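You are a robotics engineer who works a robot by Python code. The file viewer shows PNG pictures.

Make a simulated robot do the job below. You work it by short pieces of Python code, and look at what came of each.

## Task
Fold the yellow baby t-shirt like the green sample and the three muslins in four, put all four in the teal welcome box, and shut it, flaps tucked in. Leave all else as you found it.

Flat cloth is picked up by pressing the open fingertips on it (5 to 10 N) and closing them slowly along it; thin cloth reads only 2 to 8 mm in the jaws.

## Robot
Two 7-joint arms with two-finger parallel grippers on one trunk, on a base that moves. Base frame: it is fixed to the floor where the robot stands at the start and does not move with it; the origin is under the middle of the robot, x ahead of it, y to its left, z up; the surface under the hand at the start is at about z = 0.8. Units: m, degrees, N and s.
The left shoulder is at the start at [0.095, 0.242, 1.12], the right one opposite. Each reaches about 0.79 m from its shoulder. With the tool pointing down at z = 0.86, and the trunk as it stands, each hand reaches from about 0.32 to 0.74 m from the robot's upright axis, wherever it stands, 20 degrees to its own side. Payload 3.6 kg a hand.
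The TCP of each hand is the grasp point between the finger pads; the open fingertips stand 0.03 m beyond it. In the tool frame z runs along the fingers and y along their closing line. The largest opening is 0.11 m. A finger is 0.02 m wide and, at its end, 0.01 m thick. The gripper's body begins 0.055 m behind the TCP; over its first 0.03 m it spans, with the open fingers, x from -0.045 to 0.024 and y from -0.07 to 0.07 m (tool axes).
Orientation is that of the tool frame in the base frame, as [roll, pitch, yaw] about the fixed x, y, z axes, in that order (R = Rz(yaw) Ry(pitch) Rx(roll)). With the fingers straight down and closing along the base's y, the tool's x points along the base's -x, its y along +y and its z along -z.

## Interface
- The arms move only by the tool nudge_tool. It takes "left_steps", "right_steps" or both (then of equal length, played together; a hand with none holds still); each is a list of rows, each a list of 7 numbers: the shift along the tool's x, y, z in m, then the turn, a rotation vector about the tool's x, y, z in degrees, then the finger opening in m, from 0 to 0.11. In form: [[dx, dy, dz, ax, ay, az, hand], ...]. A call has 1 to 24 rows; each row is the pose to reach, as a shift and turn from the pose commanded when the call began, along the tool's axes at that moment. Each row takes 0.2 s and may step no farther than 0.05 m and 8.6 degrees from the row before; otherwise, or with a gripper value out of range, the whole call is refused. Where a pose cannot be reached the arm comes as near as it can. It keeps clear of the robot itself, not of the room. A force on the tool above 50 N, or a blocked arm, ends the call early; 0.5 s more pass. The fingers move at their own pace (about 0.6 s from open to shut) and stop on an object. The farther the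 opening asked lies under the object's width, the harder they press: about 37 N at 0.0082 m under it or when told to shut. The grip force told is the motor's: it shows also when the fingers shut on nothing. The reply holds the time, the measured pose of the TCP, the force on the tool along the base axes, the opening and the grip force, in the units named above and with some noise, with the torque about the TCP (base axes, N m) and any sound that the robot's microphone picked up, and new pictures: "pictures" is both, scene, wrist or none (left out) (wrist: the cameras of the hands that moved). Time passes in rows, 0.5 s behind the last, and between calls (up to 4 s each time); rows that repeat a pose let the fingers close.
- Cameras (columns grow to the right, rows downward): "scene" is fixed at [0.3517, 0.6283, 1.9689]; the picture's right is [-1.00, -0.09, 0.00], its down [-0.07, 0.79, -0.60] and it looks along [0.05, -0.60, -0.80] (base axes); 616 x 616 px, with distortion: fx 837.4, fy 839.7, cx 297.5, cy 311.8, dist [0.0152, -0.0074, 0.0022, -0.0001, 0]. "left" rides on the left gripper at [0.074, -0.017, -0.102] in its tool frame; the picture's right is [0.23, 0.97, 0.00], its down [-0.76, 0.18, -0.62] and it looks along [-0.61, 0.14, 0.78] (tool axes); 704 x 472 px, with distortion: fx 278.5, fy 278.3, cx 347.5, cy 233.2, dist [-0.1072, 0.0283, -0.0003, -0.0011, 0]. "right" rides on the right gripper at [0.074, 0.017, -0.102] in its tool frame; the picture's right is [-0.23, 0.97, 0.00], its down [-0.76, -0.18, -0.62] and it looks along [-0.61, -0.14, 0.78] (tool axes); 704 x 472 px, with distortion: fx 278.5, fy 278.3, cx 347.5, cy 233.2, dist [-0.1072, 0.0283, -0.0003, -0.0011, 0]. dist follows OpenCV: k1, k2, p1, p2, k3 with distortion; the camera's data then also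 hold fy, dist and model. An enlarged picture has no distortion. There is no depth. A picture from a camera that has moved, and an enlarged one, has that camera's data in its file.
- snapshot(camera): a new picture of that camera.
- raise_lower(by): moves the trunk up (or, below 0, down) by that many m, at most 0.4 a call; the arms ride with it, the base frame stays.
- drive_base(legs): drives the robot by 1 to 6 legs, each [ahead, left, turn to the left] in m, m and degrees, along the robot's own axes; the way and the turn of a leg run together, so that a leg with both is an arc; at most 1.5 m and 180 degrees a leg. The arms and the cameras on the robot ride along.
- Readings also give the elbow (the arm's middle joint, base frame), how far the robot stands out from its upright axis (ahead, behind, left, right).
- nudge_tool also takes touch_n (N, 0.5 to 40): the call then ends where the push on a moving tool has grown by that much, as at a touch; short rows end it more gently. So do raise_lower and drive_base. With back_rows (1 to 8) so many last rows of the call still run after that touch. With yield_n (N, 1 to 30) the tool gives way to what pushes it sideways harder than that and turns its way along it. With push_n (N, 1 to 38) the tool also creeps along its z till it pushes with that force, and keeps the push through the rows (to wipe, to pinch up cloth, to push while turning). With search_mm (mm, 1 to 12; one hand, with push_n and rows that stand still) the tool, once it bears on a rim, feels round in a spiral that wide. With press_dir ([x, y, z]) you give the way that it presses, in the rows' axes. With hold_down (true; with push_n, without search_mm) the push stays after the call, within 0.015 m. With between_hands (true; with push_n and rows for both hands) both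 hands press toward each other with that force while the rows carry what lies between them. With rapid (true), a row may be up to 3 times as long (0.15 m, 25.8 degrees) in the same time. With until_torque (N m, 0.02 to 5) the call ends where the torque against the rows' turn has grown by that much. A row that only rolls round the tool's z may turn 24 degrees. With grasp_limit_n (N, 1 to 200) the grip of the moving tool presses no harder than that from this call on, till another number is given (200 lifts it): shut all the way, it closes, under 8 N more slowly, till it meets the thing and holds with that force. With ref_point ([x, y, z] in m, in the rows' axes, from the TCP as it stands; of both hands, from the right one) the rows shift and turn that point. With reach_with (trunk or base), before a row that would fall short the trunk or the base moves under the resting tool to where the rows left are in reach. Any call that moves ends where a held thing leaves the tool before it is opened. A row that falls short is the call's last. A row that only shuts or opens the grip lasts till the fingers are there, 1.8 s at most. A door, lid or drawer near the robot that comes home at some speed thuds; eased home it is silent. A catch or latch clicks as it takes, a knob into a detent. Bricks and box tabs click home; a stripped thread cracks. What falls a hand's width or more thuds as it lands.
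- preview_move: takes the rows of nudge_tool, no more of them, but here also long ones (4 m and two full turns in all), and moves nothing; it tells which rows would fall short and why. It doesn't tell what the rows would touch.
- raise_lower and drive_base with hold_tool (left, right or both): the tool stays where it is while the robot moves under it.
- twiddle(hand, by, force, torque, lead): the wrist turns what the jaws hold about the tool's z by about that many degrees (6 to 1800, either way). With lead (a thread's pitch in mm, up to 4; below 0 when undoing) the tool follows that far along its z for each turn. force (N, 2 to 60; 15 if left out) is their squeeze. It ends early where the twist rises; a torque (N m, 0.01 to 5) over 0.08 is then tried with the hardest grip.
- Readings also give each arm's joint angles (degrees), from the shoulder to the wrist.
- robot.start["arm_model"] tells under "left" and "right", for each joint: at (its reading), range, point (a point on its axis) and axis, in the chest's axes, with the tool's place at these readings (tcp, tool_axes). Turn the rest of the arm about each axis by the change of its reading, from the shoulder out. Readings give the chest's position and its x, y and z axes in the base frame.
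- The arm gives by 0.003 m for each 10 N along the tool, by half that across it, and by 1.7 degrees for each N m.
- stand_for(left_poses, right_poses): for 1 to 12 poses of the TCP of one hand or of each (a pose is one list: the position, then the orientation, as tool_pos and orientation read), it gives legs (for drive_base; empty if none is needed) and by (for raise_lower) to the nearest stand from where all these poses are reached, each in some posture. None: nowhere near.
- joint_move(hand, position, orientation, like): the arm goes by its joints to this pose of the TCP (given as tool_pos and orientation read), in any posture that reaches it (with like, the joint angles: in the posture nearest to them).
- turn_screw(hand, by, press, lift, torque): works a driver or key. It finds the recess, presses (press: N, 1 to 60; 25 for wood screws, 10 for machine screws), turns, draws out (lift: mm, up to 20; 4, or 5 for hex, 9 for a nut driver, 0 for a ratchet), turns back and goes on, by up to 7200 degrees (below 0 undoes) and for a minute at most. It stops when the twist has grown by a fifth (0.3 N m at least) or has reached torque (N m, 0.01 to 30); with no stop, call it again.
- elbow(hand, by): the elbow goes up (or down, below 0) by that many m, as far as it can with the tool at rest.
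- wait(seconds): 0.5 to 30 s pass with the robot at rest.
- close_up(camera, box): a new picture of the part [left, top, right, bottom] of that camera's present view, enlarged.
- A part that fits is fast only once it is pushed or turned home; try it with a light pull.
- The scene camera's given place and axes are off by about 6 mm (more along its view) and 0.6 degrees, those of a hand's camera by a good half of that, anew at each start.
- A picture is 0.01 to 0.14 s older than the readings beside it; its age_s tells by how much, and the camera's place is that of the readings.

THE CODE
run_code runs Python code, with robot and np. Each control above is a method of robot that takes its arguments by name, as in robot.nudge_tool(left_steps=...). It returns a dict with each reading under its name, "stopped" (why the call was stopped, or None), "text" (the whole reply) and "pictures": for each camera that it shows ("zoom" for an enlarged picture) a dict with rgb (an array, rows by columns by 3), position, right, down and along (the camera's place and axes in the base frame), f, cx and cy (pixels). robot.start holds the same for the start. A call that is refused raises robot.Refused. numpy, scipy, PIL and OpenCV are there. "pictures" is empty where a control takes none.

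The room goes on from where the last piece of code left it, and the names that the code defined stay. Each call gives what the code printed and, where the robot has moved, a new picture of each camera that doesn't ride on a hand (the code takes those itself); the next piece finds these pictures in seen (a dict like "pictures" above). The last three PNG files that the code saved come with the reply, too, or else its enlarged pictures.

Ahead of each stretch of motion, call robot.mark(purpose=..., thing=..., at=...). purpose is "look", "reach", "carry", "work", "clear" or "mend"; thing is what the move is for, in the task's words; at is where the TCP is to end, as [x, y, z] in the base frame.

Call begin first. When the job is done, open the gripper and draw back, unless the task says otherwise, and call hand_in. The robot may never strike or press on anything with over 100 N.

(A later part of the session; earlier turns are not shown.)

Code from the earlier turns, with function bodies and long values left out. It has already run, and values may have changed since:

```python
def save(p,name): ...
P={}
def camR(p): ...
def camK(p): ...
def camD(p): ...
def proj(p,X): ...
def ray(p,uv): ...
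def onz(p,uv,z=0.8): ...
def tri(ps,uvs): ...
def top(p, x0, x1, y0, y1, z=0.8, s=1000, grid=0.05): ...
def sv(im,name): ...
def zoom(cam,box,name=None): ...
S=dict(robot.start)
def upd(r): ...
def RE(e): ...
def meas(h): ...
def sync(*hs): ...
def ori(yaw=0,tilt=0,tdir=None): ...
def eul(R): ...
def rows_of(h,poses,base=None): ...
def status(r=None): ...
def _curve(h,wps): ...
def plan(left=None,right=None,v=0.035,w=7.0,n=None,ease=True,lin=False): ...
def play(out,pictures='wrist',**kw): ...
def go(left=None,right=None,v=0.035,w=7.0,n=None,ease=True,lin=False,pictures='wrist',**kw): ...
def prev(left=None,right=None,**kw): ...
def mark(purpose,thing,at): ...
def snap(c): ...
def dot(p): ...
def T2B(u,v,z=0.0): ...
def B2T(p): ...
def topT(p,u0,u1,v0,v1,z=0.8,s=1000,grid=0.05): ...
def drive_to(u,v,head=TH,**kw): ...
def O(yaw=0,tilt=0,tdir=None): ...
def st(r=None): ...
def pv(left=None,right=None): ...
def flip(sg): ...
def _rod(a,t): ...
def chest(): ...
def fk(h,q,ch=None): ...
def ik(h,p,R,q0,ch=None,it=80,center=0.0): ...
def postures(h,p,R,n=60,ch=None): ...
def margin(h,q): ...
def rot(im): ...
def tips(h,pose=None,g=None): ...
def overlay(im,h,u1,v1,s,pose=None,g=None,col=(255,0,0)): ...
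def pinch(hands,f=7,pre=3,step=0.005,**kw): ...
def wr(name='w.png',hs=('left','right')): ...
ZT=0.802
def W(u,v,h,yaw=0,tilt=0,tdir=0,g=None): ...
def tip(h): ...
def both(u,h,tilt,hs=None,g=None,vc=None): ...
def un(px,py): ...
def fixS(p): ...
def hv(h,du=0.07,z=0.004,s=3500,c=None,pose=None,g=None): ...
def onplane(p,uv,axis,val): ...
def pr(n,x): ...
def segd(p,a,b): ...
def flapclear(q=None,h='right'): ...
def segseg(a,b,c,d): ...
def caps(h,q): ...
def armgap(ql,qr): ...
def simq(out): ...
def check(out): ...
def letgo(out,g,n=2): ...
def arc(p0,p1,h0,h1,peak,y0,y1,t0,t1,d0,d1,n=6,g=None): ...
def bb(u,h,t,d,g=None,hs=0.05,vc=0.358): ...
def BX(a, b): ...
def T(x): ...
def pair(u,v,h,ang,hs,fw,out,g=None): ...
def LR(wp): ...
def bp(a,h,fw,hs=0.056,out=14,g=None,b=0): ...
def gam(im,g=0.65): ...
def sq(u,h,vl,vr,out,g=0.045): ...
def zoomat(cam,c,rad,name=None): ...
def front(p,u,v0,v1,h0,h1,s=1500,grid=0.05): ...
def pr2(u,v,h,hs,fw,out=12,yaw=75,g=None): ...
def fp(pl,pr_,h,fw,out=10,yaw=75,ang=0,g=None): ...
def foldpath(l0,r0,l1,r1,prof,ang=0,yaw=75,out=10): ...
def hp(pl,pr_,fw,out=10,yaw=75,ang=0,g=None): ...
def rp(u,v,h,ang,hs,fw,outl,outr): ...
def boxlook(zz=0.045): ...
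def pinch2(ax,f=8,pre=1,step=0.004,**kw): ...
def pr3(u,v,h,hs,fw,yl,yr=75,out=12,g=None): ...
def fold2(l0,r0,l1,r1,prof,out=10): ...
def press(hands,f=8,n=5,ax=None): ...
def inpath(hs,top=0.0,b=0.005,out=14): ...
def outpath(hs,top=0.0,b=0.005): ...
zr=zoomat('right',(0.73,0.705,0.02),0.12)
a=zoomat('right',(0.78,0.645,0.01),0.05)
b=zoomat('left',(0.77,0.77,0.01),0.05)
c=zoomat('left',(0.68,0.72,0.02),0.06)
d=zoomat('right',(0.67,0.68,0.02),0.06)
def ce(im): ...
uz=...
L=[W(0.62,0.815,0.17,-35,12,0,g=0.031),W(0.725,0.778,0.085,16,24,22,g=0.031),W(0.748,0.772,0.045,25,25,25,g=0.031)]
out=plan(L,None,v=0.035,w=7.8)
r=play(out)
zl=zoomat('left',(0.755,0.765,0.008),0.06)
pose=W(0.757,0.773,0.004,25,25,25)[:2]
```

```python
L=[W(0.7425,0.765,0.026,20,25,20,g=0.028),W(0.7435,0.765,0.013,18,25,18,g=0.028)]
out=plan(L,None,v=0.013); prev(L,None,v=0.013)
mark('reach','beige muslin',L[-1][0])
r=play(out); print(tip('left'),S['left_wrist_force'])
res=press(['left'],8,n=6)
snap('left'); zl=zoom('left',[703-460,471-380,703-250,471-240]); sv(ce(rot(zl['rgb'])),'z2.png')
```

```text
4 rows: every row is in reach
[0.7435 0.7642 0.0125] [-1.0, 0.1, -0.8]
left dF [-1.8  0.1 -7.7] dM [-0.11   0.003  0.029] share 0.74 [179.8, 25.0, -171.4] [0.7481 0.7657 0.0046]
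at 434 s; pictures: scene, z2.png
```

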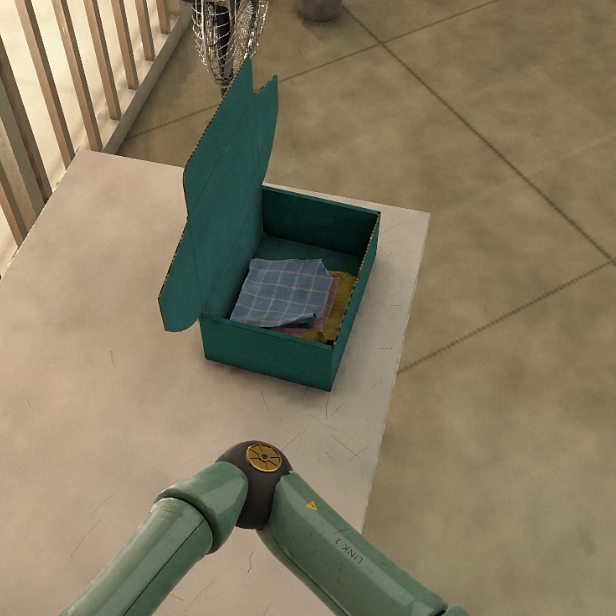

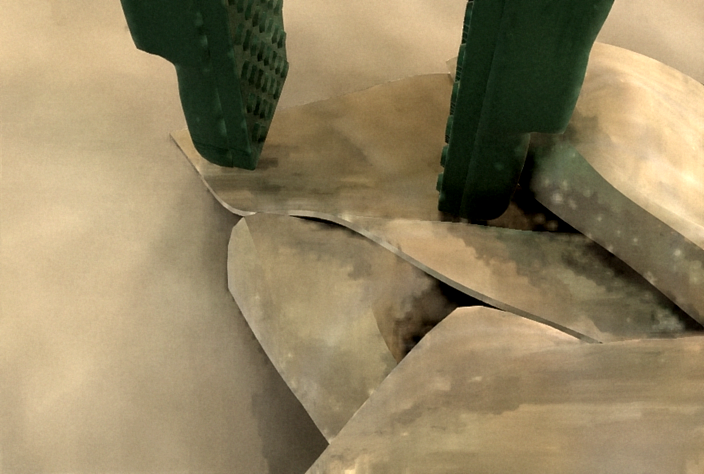

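```python
r=pinch2({'left':-0.3},f=8.5); st(r); print(tip('left'))
zl=zoom('left',[703-460,471-380,703-250,471-240]); sv(ce(rot(zl['rgb'])),'z2.png')
snap('right'); wr()
```

```text
["left joints allow a turn about the tool's z of: [260.0, -80.0]"]
left uvz [0.7371 0.762  0.8338] [-180.0, 25.2, -171.0] F [-2.2, -1.4, 7.8] open 0.0 gf 28.7 q [100.3, -3.4, -119.4, 42.7, 104.7, -70.1, 92.8]
right uvz [0.4912 0.5851 1.0621] [-177.8, 7.1, -103.0] F [-0.5, -0.1, -0.1] open 0.0403 gf 0.1 q [101.9, 34.5, -65.0, 110.8, 148.1, -134.3, 40.4]
t 438.2 base uv [0.0366 0.714 ] -10.5 chest [0.112 0.715 1.125]
[0.7493 0.7661 0.0047]
at 438 s; pictures: scene, z2.png, w.png
```

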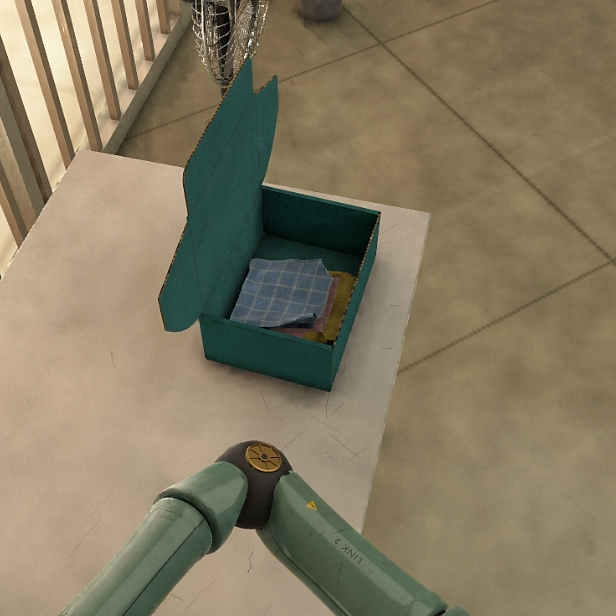

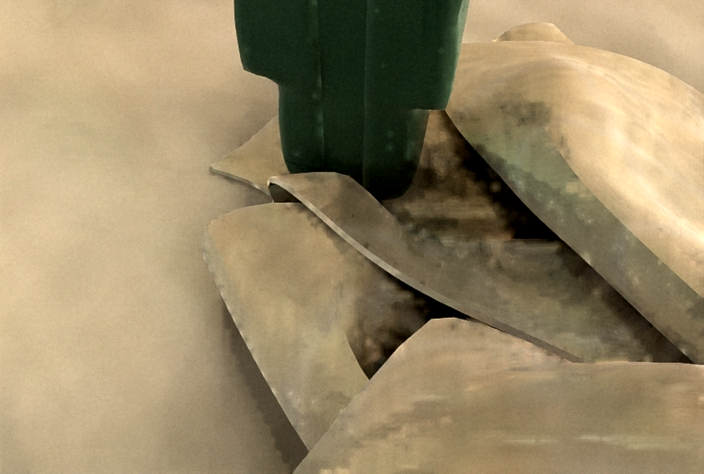

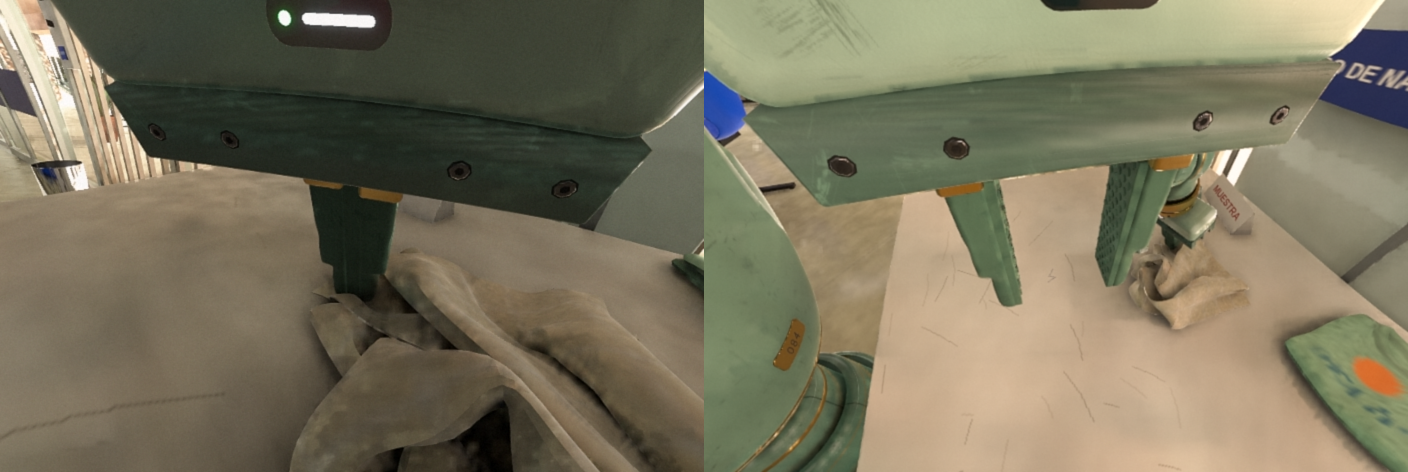

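```python
L=[W(0.745,0.765,0.02,17,25,17,g=0.004),W(0.736,0.76,0.036,10,24,10,g=0.041)]
out=plan(L,None,v=0.011,n=4); 
mark('mend','beige muslin',L[-1][0])
r=play(out); print(tip('left'))
zl=zoomat('left',(0.745,0.755,0.008),0.055)
sv(ce(rot(zl['rgb'])),'z2.png')
pose=W(0.745,0.758,0.005,10,24,10)[:2]
sv(ce(overlay(topT(zl,0.69,0.81,0.69,0.81,z=ZT+0.005,s=5000,grid=0.02),'left',0.81,0.81,5000,pose)),'t1.png')
```

```text
[0.7359 0.7603 0.031 ]
at 439 s; pictures: scene, z2.png, t1.png
```

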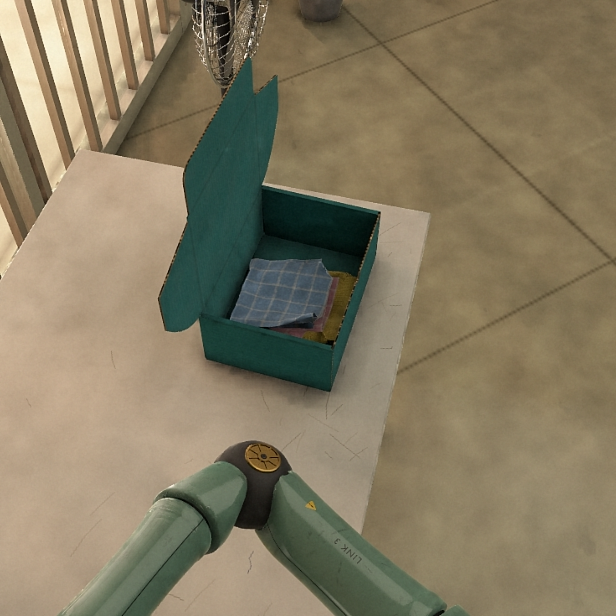

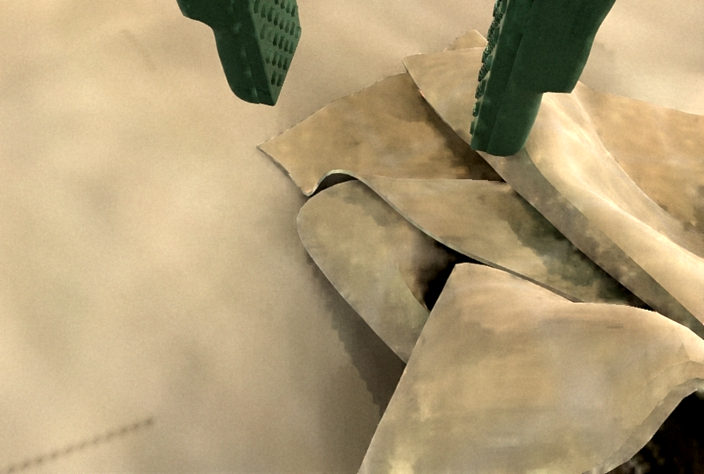

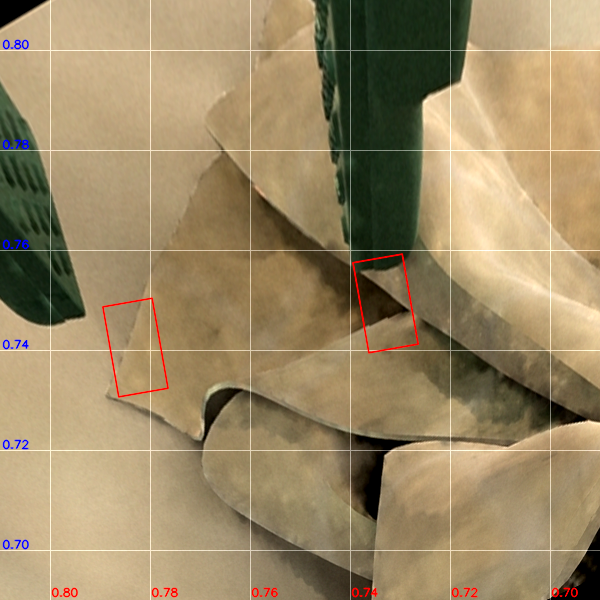

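```python
for tl in (12,15,18):
    L=[W(0.741,0.758,0.022,12,tl+3,12,g=0.039),W(0.744,0.758,0.011,13,tl,13,g=0.039)]
    print(tl,np.round(simq(plan(L,None,v=0.013))[-1][0]['left'])); r=pv([W(0.747,0.759,0.0,13,tl,13,g=0.039)])
```

```text
12 [  95.  -12. -106.   16.  118.  -83.   68.]
left hand would fall short: row 1 (row 1: the arm is stretched; short by 0.007 m and 2.0 degrees; the last pose is in reach with the trunk moved by -0.15 m; with reach_with the robot looks for a place from which the rows are in reach)
15 [  97.   -8. -111.   25.  117.  -79.   73.]
every row is in reach
18 [  99.   -5. -113.   35.  113.  -75.   79.]
every row is in reach
at 439 s; pictures: scene
```

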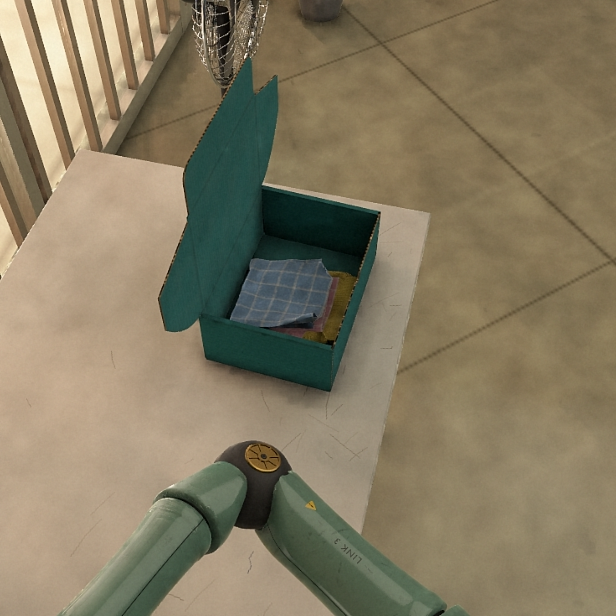

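```python
L=[W(0.739,0.758,0.022,12,19,12,g=0.039),W(0.7425,0.7575,0.010,13,16,13,g=0.039)]
mark('mend','beige muslin',L[-1][0])
r=go(L,None,v=0.013); print(tip('left'),S['left_wrist_force'])
res=press(['left'],9,n=6)
snap('left'); zl=zoom('left',[703-470,471-380,703-240,471-230]); sv(ce(rot(zl['rgb'])),'z2.png')
```

```text
[0.7428 0.7579 0.0052] [-0.8, 0.1, -0.9]
left dF [-0.   1.2 -9.4] dM [ 0.146 -0.012  0.   ] share -0.81 [-179.9, 15.8, -176.7] [0.7451 0.7575 0.0022]
at 442 s; pictures: scene, z2.png
```

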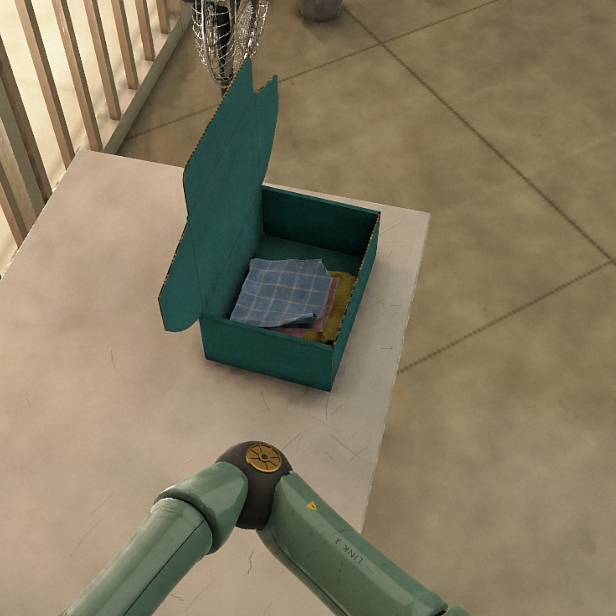

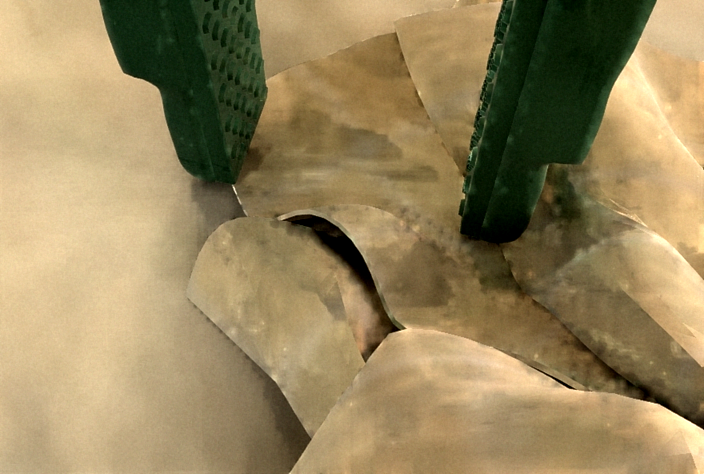

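```python
sv(ce(overlay(topT(zl,0.70,0.80,0.70,0.80,z=ZT+0.001,s=6500,grid=0.01),'left',0.80,0.80,6500)),'t1.png')
```

```text
at 442 s; pictures: t1.png
```

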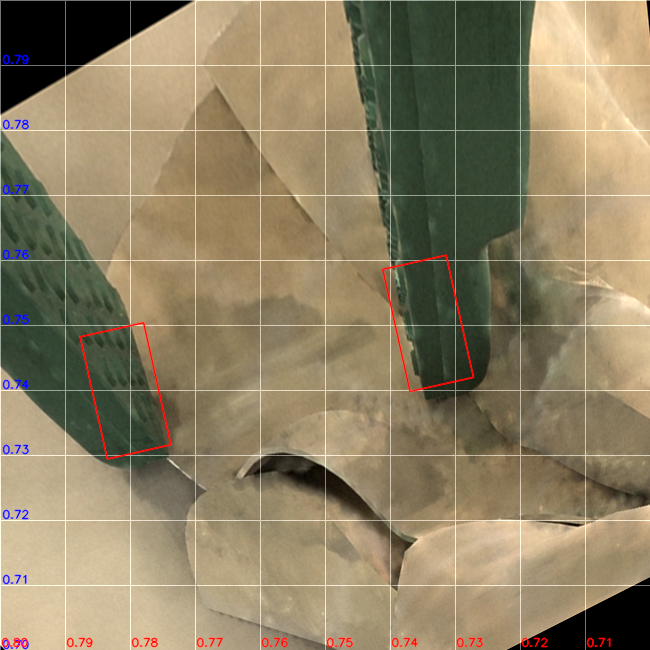

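```python
L=[W(0.7445,0.7575,0.0075,10,16.5,10,g=0.039),W(0.7478,0.7565,0.0075,2,17.5,2,g=0.038)]
prev(L,None,v=0.01,w=5)
mark('mend','beige muslin',L[-1][0])
r=go(L,None,v=0.01,w=5); print(tip('left'),S['left_wrist_force'])
res=press(['left'],9,n=5)
snap('left'); zl=zoom('left',[703-470,471-380,703-240,471-230]); sv(ce(rot(zl['rgb'])),'z2.png')
sv(ce(overlay(topT(zl,0.70,0.80,0.70,0.80,z=ZT+0.001,s=6500,grid=0.01),'left',0.80,0.80,6500)),'t1.png')
```

```text
4 rows: every row is in reach
[0.7473 0.7569 0.0032] [-1.2, -0.4, 0.9]
left dF [-0.7  0.9 -8.2] dM [0.039 0.117 0.009] share -0.33 [-179.9, 17.3, 172.9] [0.7487 0.7571 0.0027]
at 444 s; pictures: scene, z2.png, t1.png
```

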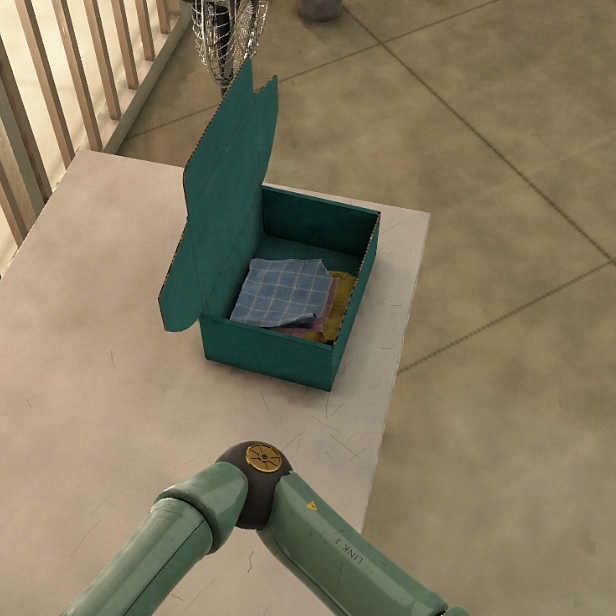

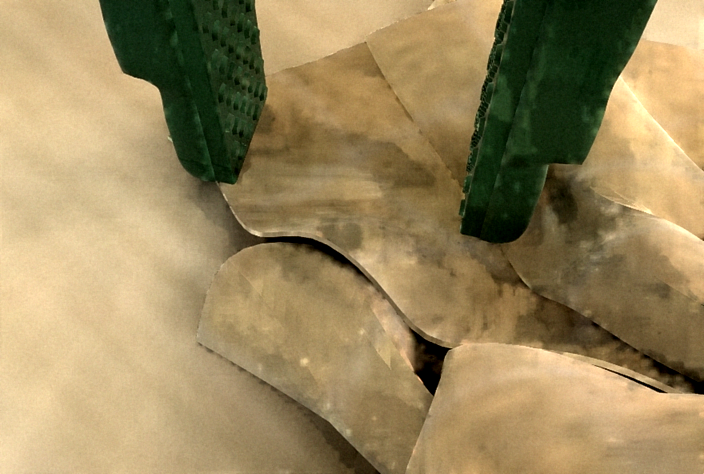

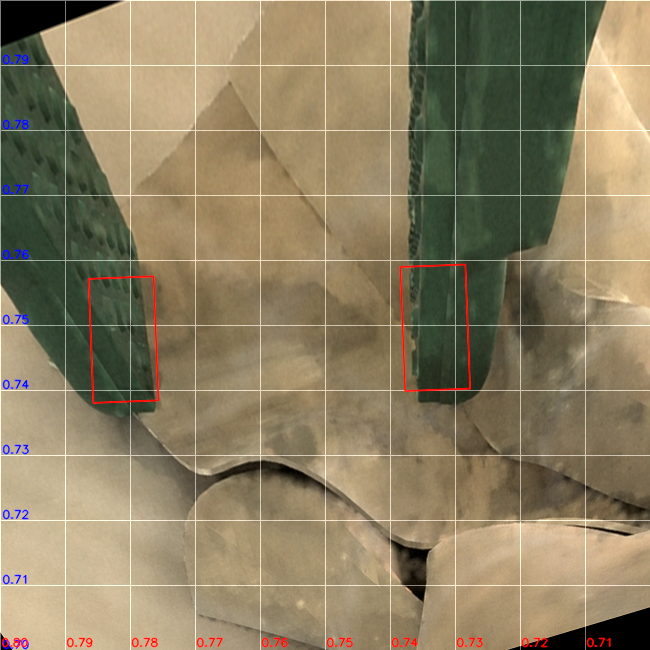

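```python
r=pinch2({'left':0.3},f=9.5); st(r); print(tip('left'))
zl=zoom('left',[703-470,471-380,703-240,471-230]); sv(ce(rot(zl['rgb'])),'z2.png')
```

```text
["left joints allow a turn about the tool's z of: [230.0, -110.0]"]
left uvz [0.7403 0.7565 0.8333] [-179.7, 17.8, 172.8] F [-2.3, -0.6, 10.7] open 0.0018 gf 36.7 q [96.4, -3.7, -108.9, 33.1, 110.4, -72.5, 64.0]
right uvz [0.491  0.5849 1.0624] [-177.8, 7.1, -103.0] F [-0.4, -0.1, 0.1] open 0.0403 gf 0.0 q [101.9, 34.5, -65.0, 110.8, 148.1, -134.3, 40.4]
t 449.1 base uv [0.0366 0.714 ] -10.5 chest [0.112 0.715 1.125]
[0.7495 0.7567 0.0027]
at 449 s; pictures: scene, z2.png
```

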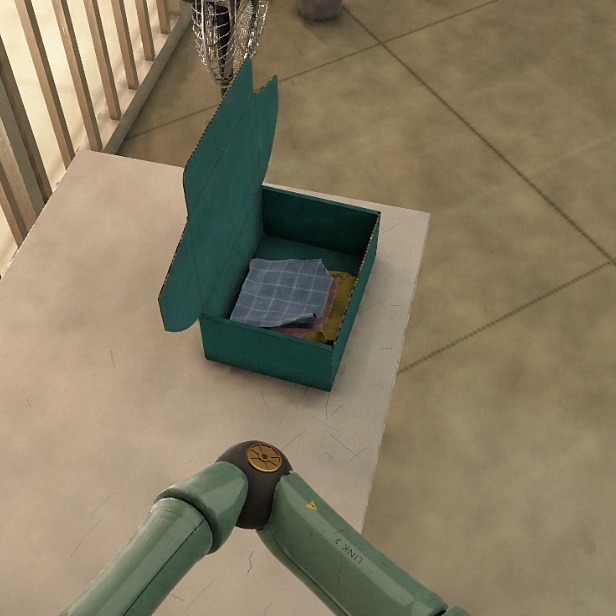

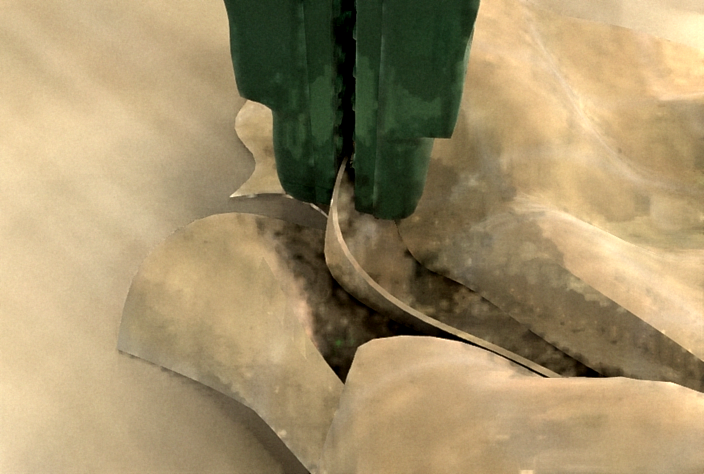

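```python
L=[W(0.742,0.77,0.04,0,18,0),W(0.705,0.825,0.085,-12,14,-15),W(0.645,0.885,0.09,-28,10,-40)]
out=plan(L,None,v=0.025); check(out)
mark('work','beige muslin',L[-1][0])
r=play(out); st(r); print(tip('left'))
snap('right'); wr()
zr=zoomat('right',(0.72,0.73,0.02),0.14); sv(ce(rot(zr['rgb'])),'z2.png')
sv(ce(np.hstack([topT(p,0.56,0.86,0.60,0.92,z=ZT+0.005,s=2100,grid=0.05) for p in(P['left'],zr)])),'t1.png')
```

```text
arm gap (np.float64(0.171), 3, 5) row 1 flap 0.264 ikerr 0.0002
["left joints allow a turn about the tool's z of: [230.0, -150.0]"]
left uvz [0.6408 0.8875 0.9176] [-178.0, 9.5, 142.8] F [-0.3, -0.4, -0.4] open 0.0018 gf 36.7 q [109.2, 35.1, -103.9, 85.1, 119.4, -84.5, 46.6]
right uvz [0.4922 0.5851 1.062 ] [-177.8, 7.1, -103.0] F [-0.4, -0.2, 0.1] open 0.0403 gf 0.0 q [101.9, 34.5, -65.0, 110.8, 148.1, -134.3, 40.4]
t 451.6 base uv [0.0366 0.714 ] -10.5 chest [0.113 0.715 1.125]
[0.6447 0.8843 0.086 ]
at 452 s; pictures: scene, w.png, z2.png, t1.png
```

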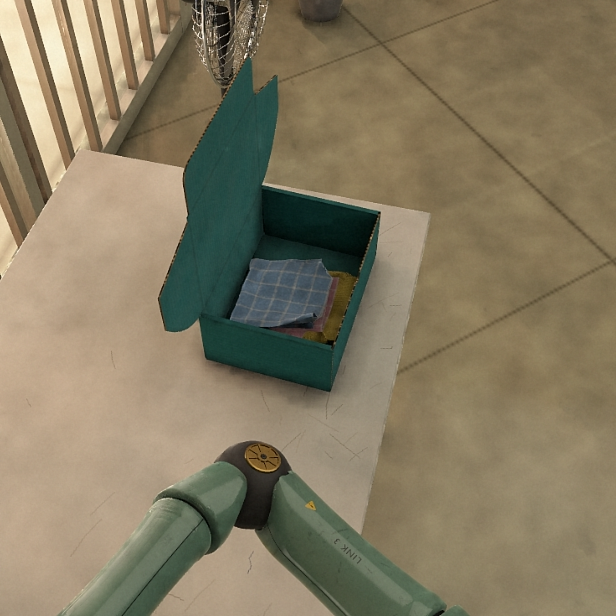

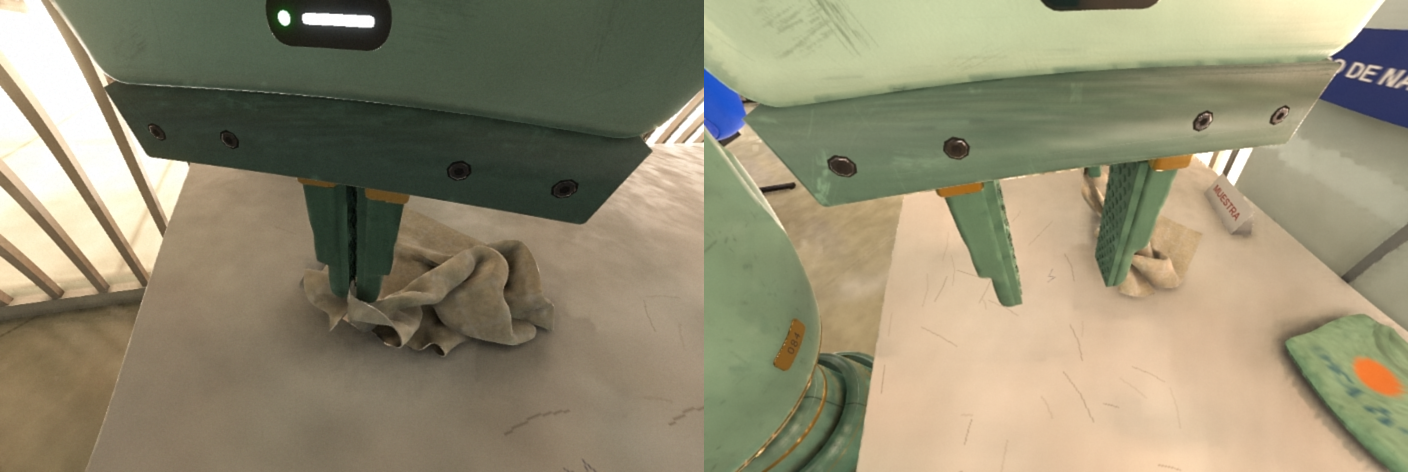

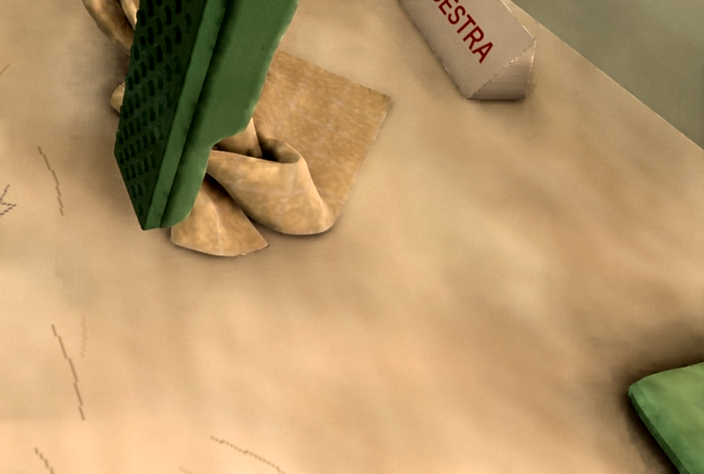

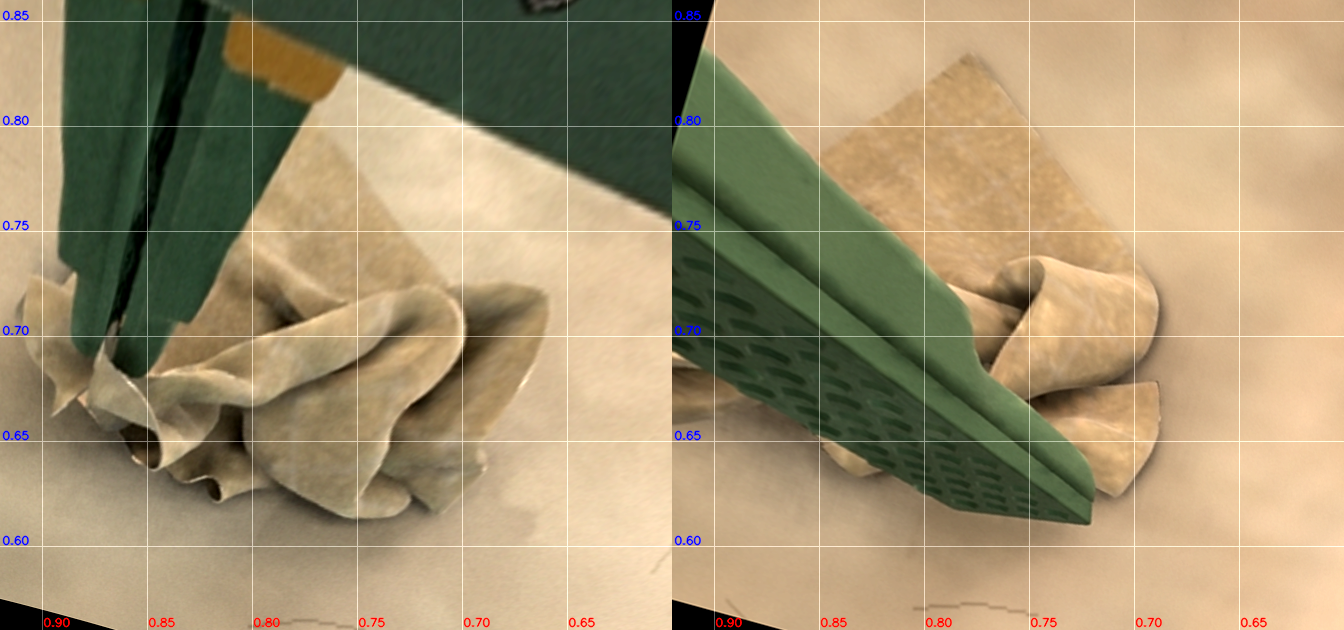

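```python
L=[W(0.54,0.865,0.09,-38,7,-60),W(0.425,0.835,0.09,-50,5,-90)]
R=[W(0.53,0.625,0.20,88,5,90,g=0.038),W(0.585,0.675,0.15,86,2,90,g=0.038)]
out=plan(L,R,v=0.022); check(out); prev(L,R,v=0.022)
mark('work','beige muslin',L[-1][0])
r=play(out); st(r); print(tip('left'),tip('right'))
wr()
zr=zoomat('right',(0.56,0.78,0.02),0.14); sv(ce(rot(zr['rgb'])),'z2.png')
sv(ce(np.hstack([topT(p,0.40,0.72,0.62,0.95,z=ZT+0.004,s=2000,grid=0.05) for p in(P['left'],P['right'])])),'t1.png')
```

```text
arm gap (np.float64(0.09), 8, 5) row 11 flap 0.266 ikerr 0.0002
12 rows: every row is in reach
["left joints allow a turn about the tool's z of: [280.0, -130.0]", "right joints allow a turn about the tool's z of: [190.0, -220.0]"]
left uvz [0.4249 0.8372 0.9183] [-176.7, 3.3, 120.8] F [-0.7, 0.4, -0.3] open 0.0018 gf 36.7 q [115.8, 40.4, -107.7, 129.9, 117.9, -85.5, 63.3]
right uvz [0.5845 0.6728 0.9816] [179.9, 2.0, -103.2] F [-0.6, -0.2, 0.1] open 0.0372 gf 0.1 q [92.7, 10.8, -66.3, 79.6, 129.5, -137.8, 29.8]
t 454.6 base uv [0.0366 0.714 ] -10.5 chest [0.113 0.715 1.125]
[0.4247 0.8347 0.0864] [0.5845 0.6738 0.1496]
at 455 s; pictures: scene, w.png, z2.png, t1.png
```

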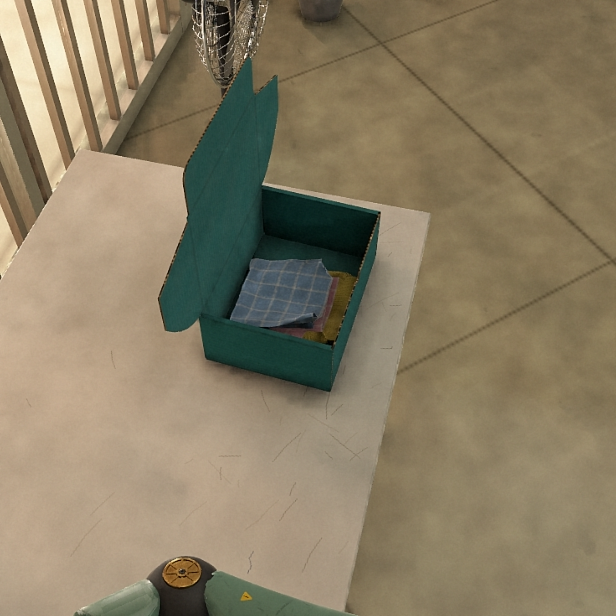

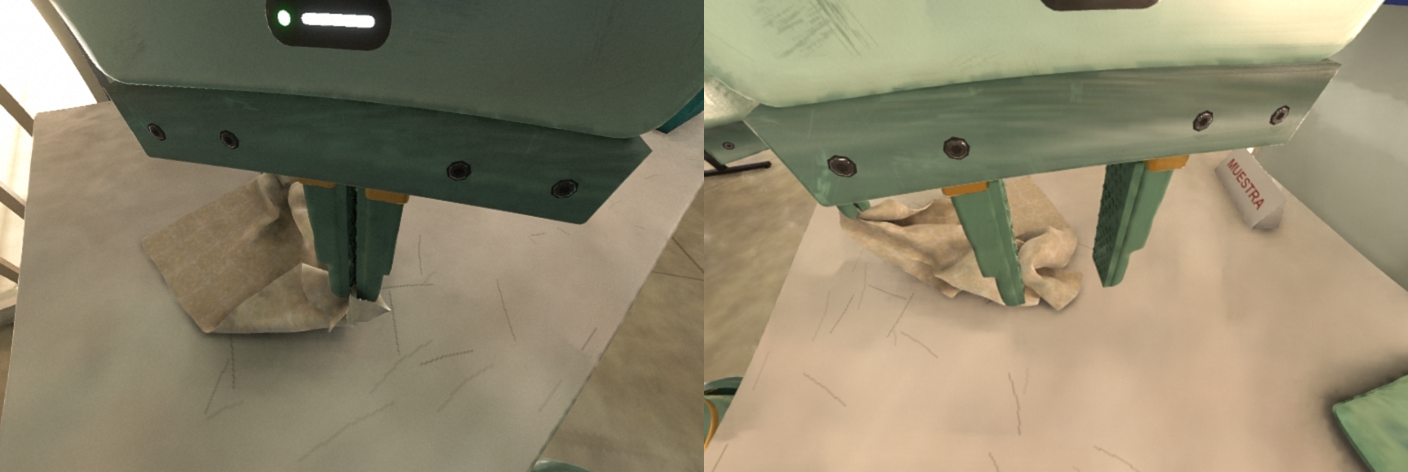

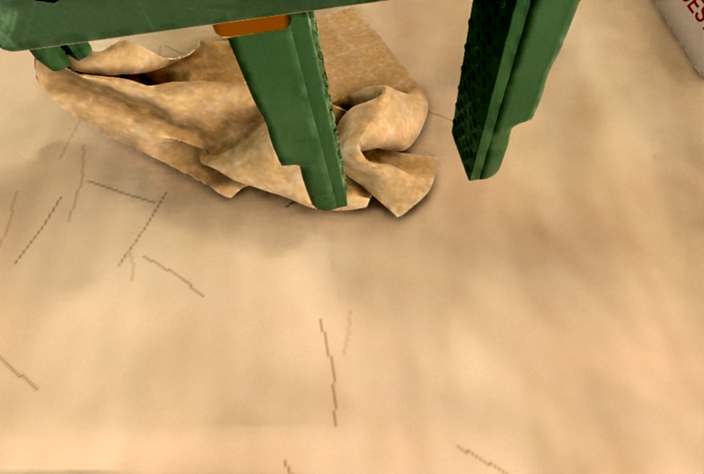

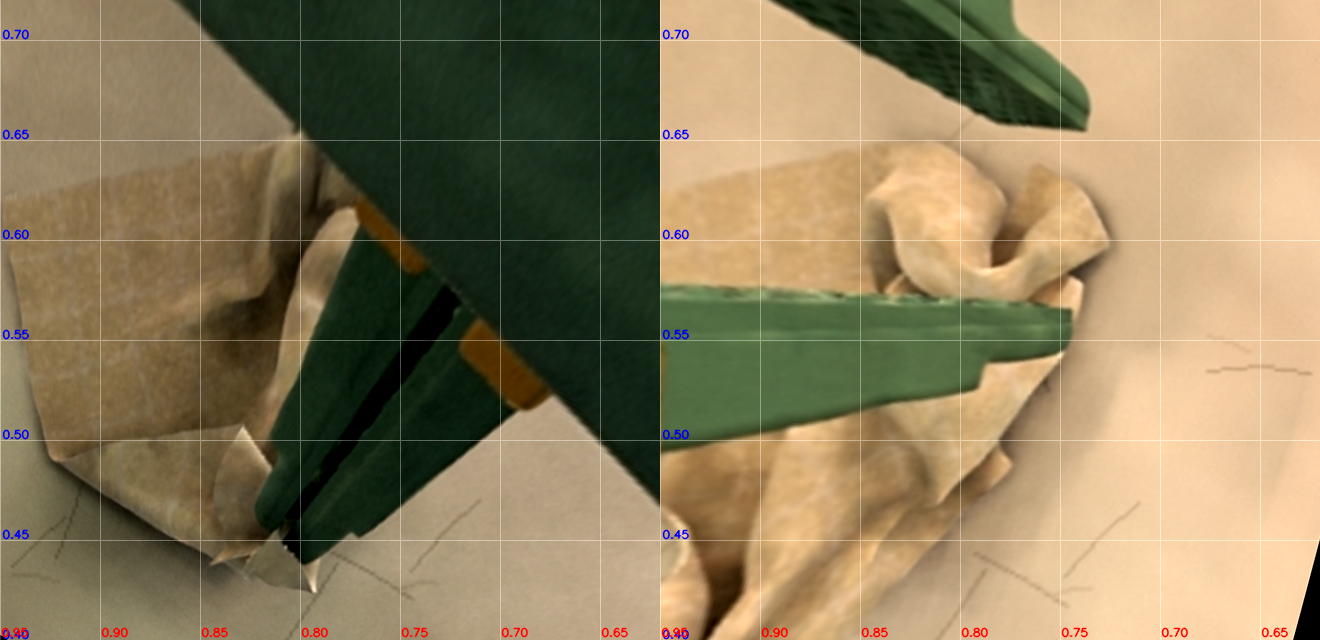

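```python
print(T(onz(P['left'],un(139,241),ZT+0.002)),T(onz(P['left'],un(207,333),ZT+0.002)))
for vb in(0.80,0.86,0.92):
  for lu,lv,lh in((0.425,0.835,0.086),(0.41,0.87,0.06),(0.42,0.91,0.06)):
    d=0.714-vb
    L=[W(lu,lv+d,lh,-50,8,-40)]; R=[W(0.60,0.925+d,0.005,140)]
    res=simq(plan(L,R)); q,e=res[-1]; print(vb,(lu,lv),armgap(q['left'],q['right']),round(e,4),np.round(q['right']))
```

```text
[0.621 0.951 0.002] [0.491 0.924 0.002]
0.8 (0.425, 0.835) (np.float64(0.015), 8, 1) 0.0796 [  89.  -22.  -83.   20.  105. -101.  -61.]
0.8 (0.41, 0.87) (np.float64(0.056), 8, 1) 0.0796 [  89.  -22.  -83.   20.  105. -101.  -61.]
0.8 (0.42, 0.91) (np.float64(0.081), 8, 2) 0.0796 [  89.  -22.  -83.   20.  105. -101.  -61.]
0.86 (0.425, 0.835) (np.float64(-0.018), 8, 1) 0.0001 [  75.  -15.  -56.   48.   86. -123.  -47.]
0.86 (0.41, 0.87) (np.float64(0.01), 8, 1) 0.0001 [  75.  -15.  -56.   48.   86. -123.  -47.]
0.86 (0.42, 0.91) (np.float64(0.031), 8, 2) 0.0001 [  75.  -15.  -56.   48.   86. -123.  -47.]
0.92 (0.425, 0.835) (np.float64(-0.007), 8, 1) 0.0 [  70.   -5.  -53.   63.   91. -133.  -42.]
0.92 (0.41, 0.87) (np.float64(0.01), 8, 1) 0.0002 [  70.   -5.  -53.   63.   91. -133.  -42.]
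0.92 (0.42, 0.91) (np.float64(0.029), 8, 2) 0.0001 [  70.   -5.  -53.   63.   91. -133.  -42.]
at 455 s; pictures: none, as the robot has not moved
```

```python
for ub,vb in((0.03,0.87),(0.03,0.92),(0.0,0.90)):
  for lu,lv,lh,tl,td in((0.42,0.90,0.06,20,-60),(0.42,0.92,0.06,20,-60),(0.43,0.95,0.06,15,-60),(0.44,0.98,0.06,10,-60)):
    d=0.714-vb; du=0.0366-ub
    L=[W(lu+du,lv+d,lh,-55,tl,td)]; R=[W(0.605+du,0.92+d,0.005,130)]
    res=simq(plan(L,R)); q,e=res[-1]; print((ub,vb),(lu,lv),armgap(q['left'],q['right']),round(e,4),np.round(q['left']),np.round(q['right']))
```

```text
(0.03, 0.87) (0.42, 0.9) (np.float64(0.054), 8, 2) 0.0002 [ 105.   32. -105.  132.   90.  -76.   73.] [  76.  -13.  -56.   47.   86. -122.  -40.]
(0.03, 0.87) (0.42, 0.92) (np.float64(0.068), 8, 2) 0.0001 [ 105.   36. -105.  134.   90.  -75.   70.] [  76.  -13.  -56.   47.   86. -122.  -40.]
(0.03, 0.87) (0.43, 0.95) (np.float64(0.058), 5, 8) 0.0001 [ 107.   39. -106.  132.   97.  -78.   64.] [  76.  -13.  -56.   47.   86. -122.  -40.]
(0.03, 0.87) (0.44, 0.98) (np.float64(0.053), 5, 8) 0.0 [ 109.   41. -107.  129.  104.  -81.   58.] [  76.  -13.  -56.   47.   86. -122.  -40.]
(0.03, 0.92) (0.42, 0.9) (np.float64(0.054), 8, 2) 0.0 [ 106.   21. -104.  126.   90.  -76.   78.] [  72.   -5.  -54.   60.   90. -129.  -36.]
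(0.03, 0.92) (0.42, 0.92) (np.float64(0.067), 8, 2) 0.0002 [ 105.   25. -104.  129.   90.  -76.   76.] [  72.   -5.  -54.   60.   90. -129.  -36.]
(0.03, 0.92) (0.43, 0.95) (np.float64(0.059), 5, 8) 0.0001 [ 107.   28. -105.  127.   98.  -78.   70.] [  72.   -5.  -54.   60.   90. -129.  -36.]
(0.03, 0.92) (0.44, 0.98) (np.float64(0.053), 5, 8) 0.0 [ 109.   31. -106.  125.  105.  -81.   64.] [  72.   -5.  -54.   60.   90. -129.  -36.]
(0.0, 0.9) (0.42, 0.9) (np.float64(0.038), 8, 2) 0.0001 [ 105.   26. -103.  123.   92.  -75.   69.] [  79.  -13.  -54.   39.   84. -117.  -49.]
(0.0, 0.9) (0.42, 0.92) (np.float64(0.053), 8, 2) 0.0001 [ 105.   30. -103.  125.   92.  -74.   67.] [  79.  -13.  -54.   39.   84. -117.  -49.]
(0.0, 0.9) (0.43, 0.95) (np.float64(0.057), 8, 2) 0.0 [ 107.   33. -104.  123.  100.  -77.   61.] [  79.  -13.  -54.   39.   84. -117.  -49.]
(0.0, 0.9) (0.44, 0.98) (np.float64(0.053), 5, 8) 0.0 [ 108.   35. -105.  121.  107.  -81.   56.] [  79.  -13.  -54.   39.   84. -117.  -49.]
at 455 s; pictures: none, as the robot has not moved
```

```python
mark('work','beige muslin',T2B(0.415,0.985,0.918))
r=drive_to(0.028,0.868); st(r); print(tip('left'),tip('right'))
snap('left');snap('right');wr()
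sv(ce(np.hstack([topT(p,0.40,0.72,0.74,1.06,z=ZT+0.003,s=2000,grid=0.05) for p in(P['left'],P['right'])])),'t1.png')
```

```text
left uvz [0.4142 0.9985 0.9185] [-176.6, 3.2, 122.1] F [-0.8, 0.3, -0.3] open 0.0018 gf 36.5 q [115.8, 40.5, -107.7, 129.9, 117.9, -85.5, 63.3]
right uvz [0.5772 0.8374 0.9818] [180.0, 2.0, -101.9] F [-0.5, -0.4, 0.0] open 0.0372 gf 0.1 q [92.7, 10.8, -66.3, 79.6, 129.4, -137.8, 29.8]
t 456.2 base uv [0.03   0.8716] -9.2 chest [0.105 0.869 1.125]
[0.414  0.996  0.0866] [0.5772 0.8384 0.1498]
at 456 s; pictures: scene, w.png, t1.png
```

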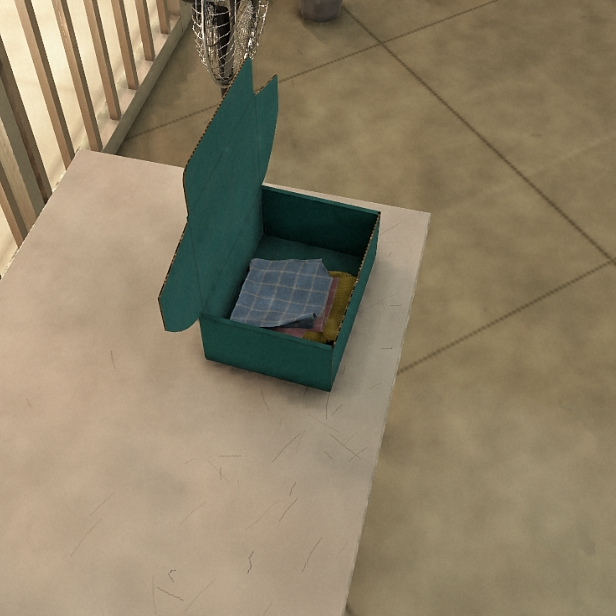

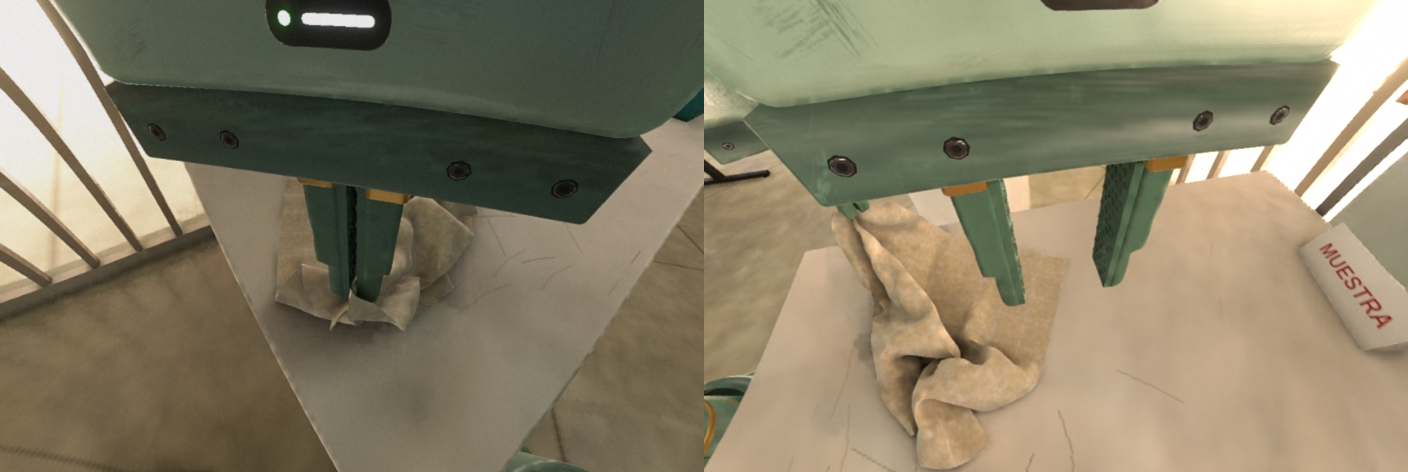

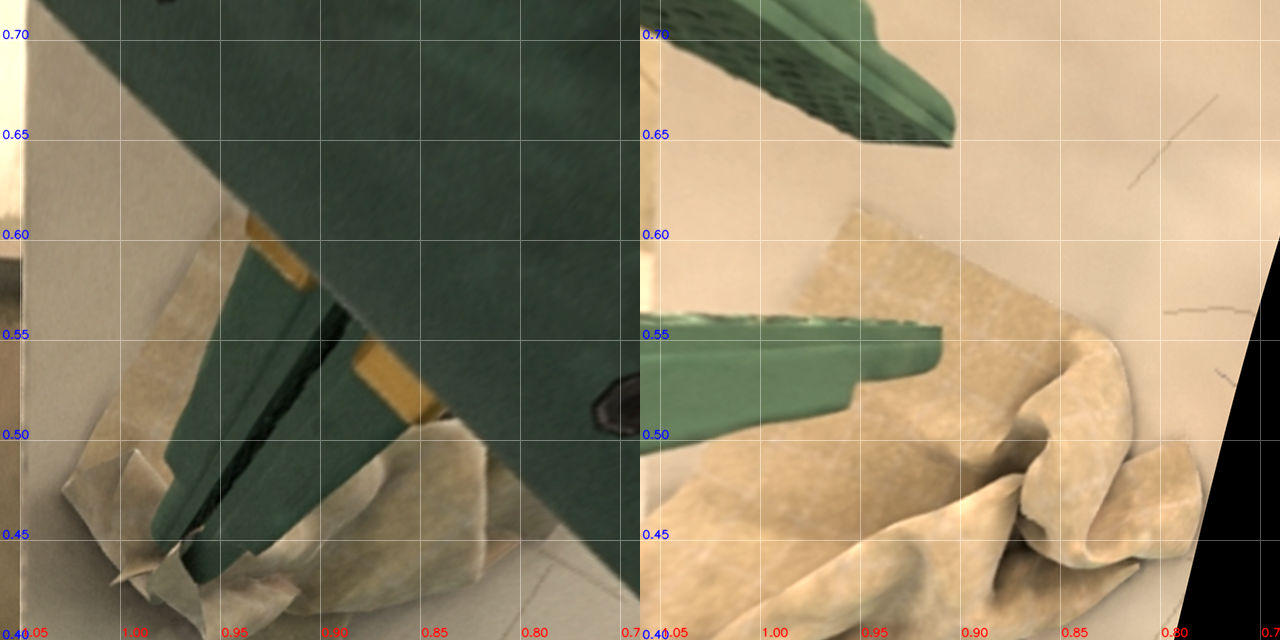

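```python
R=[W(0.585,0.91,0.095,97,0,0,g=0.036),W(0.586,0.9435,0.032,105,0.4,195,g=0.036)]
out=plan(None,R,v=0.028); check(out); prev(None,R,v=0.028)
check(plan(None,R+[W(0.586,0.9435,0.003,105,0.4,195,g=0.036)]))
```

```text
arm gap (np.float64(0.046), 8, 5) row 3 flap 0.516 ikerr 0.0
7 rows: every row is in reach
arm gap (np.float64(0.045), 8, 5) row 3 flap 0.519 ikerr 0.0
at 456 s; pictures: scene
```

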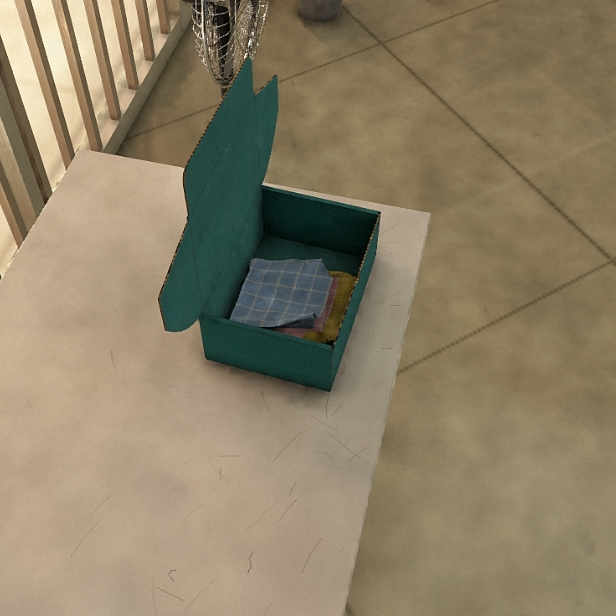

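```python
mark('reach','beige muslin',R[-1][0])
r=play(out); print(tip('right'),S['right_orientation'])
zr=zoomat('right',(0.59,0.945,0.003),0.05)
sv(ce(overlay(topT(zr,0.53,0.65,0.885,1.005,z=ZT+0.003,s=5000,grid=0.02),'right',0.65,1.005,5000)),'t1.png')
```

```text
[0.5851 0.9445 0.0323] [179.7, -0.3, -84.3]
at 458 s; pictures: scene, t1.png
```

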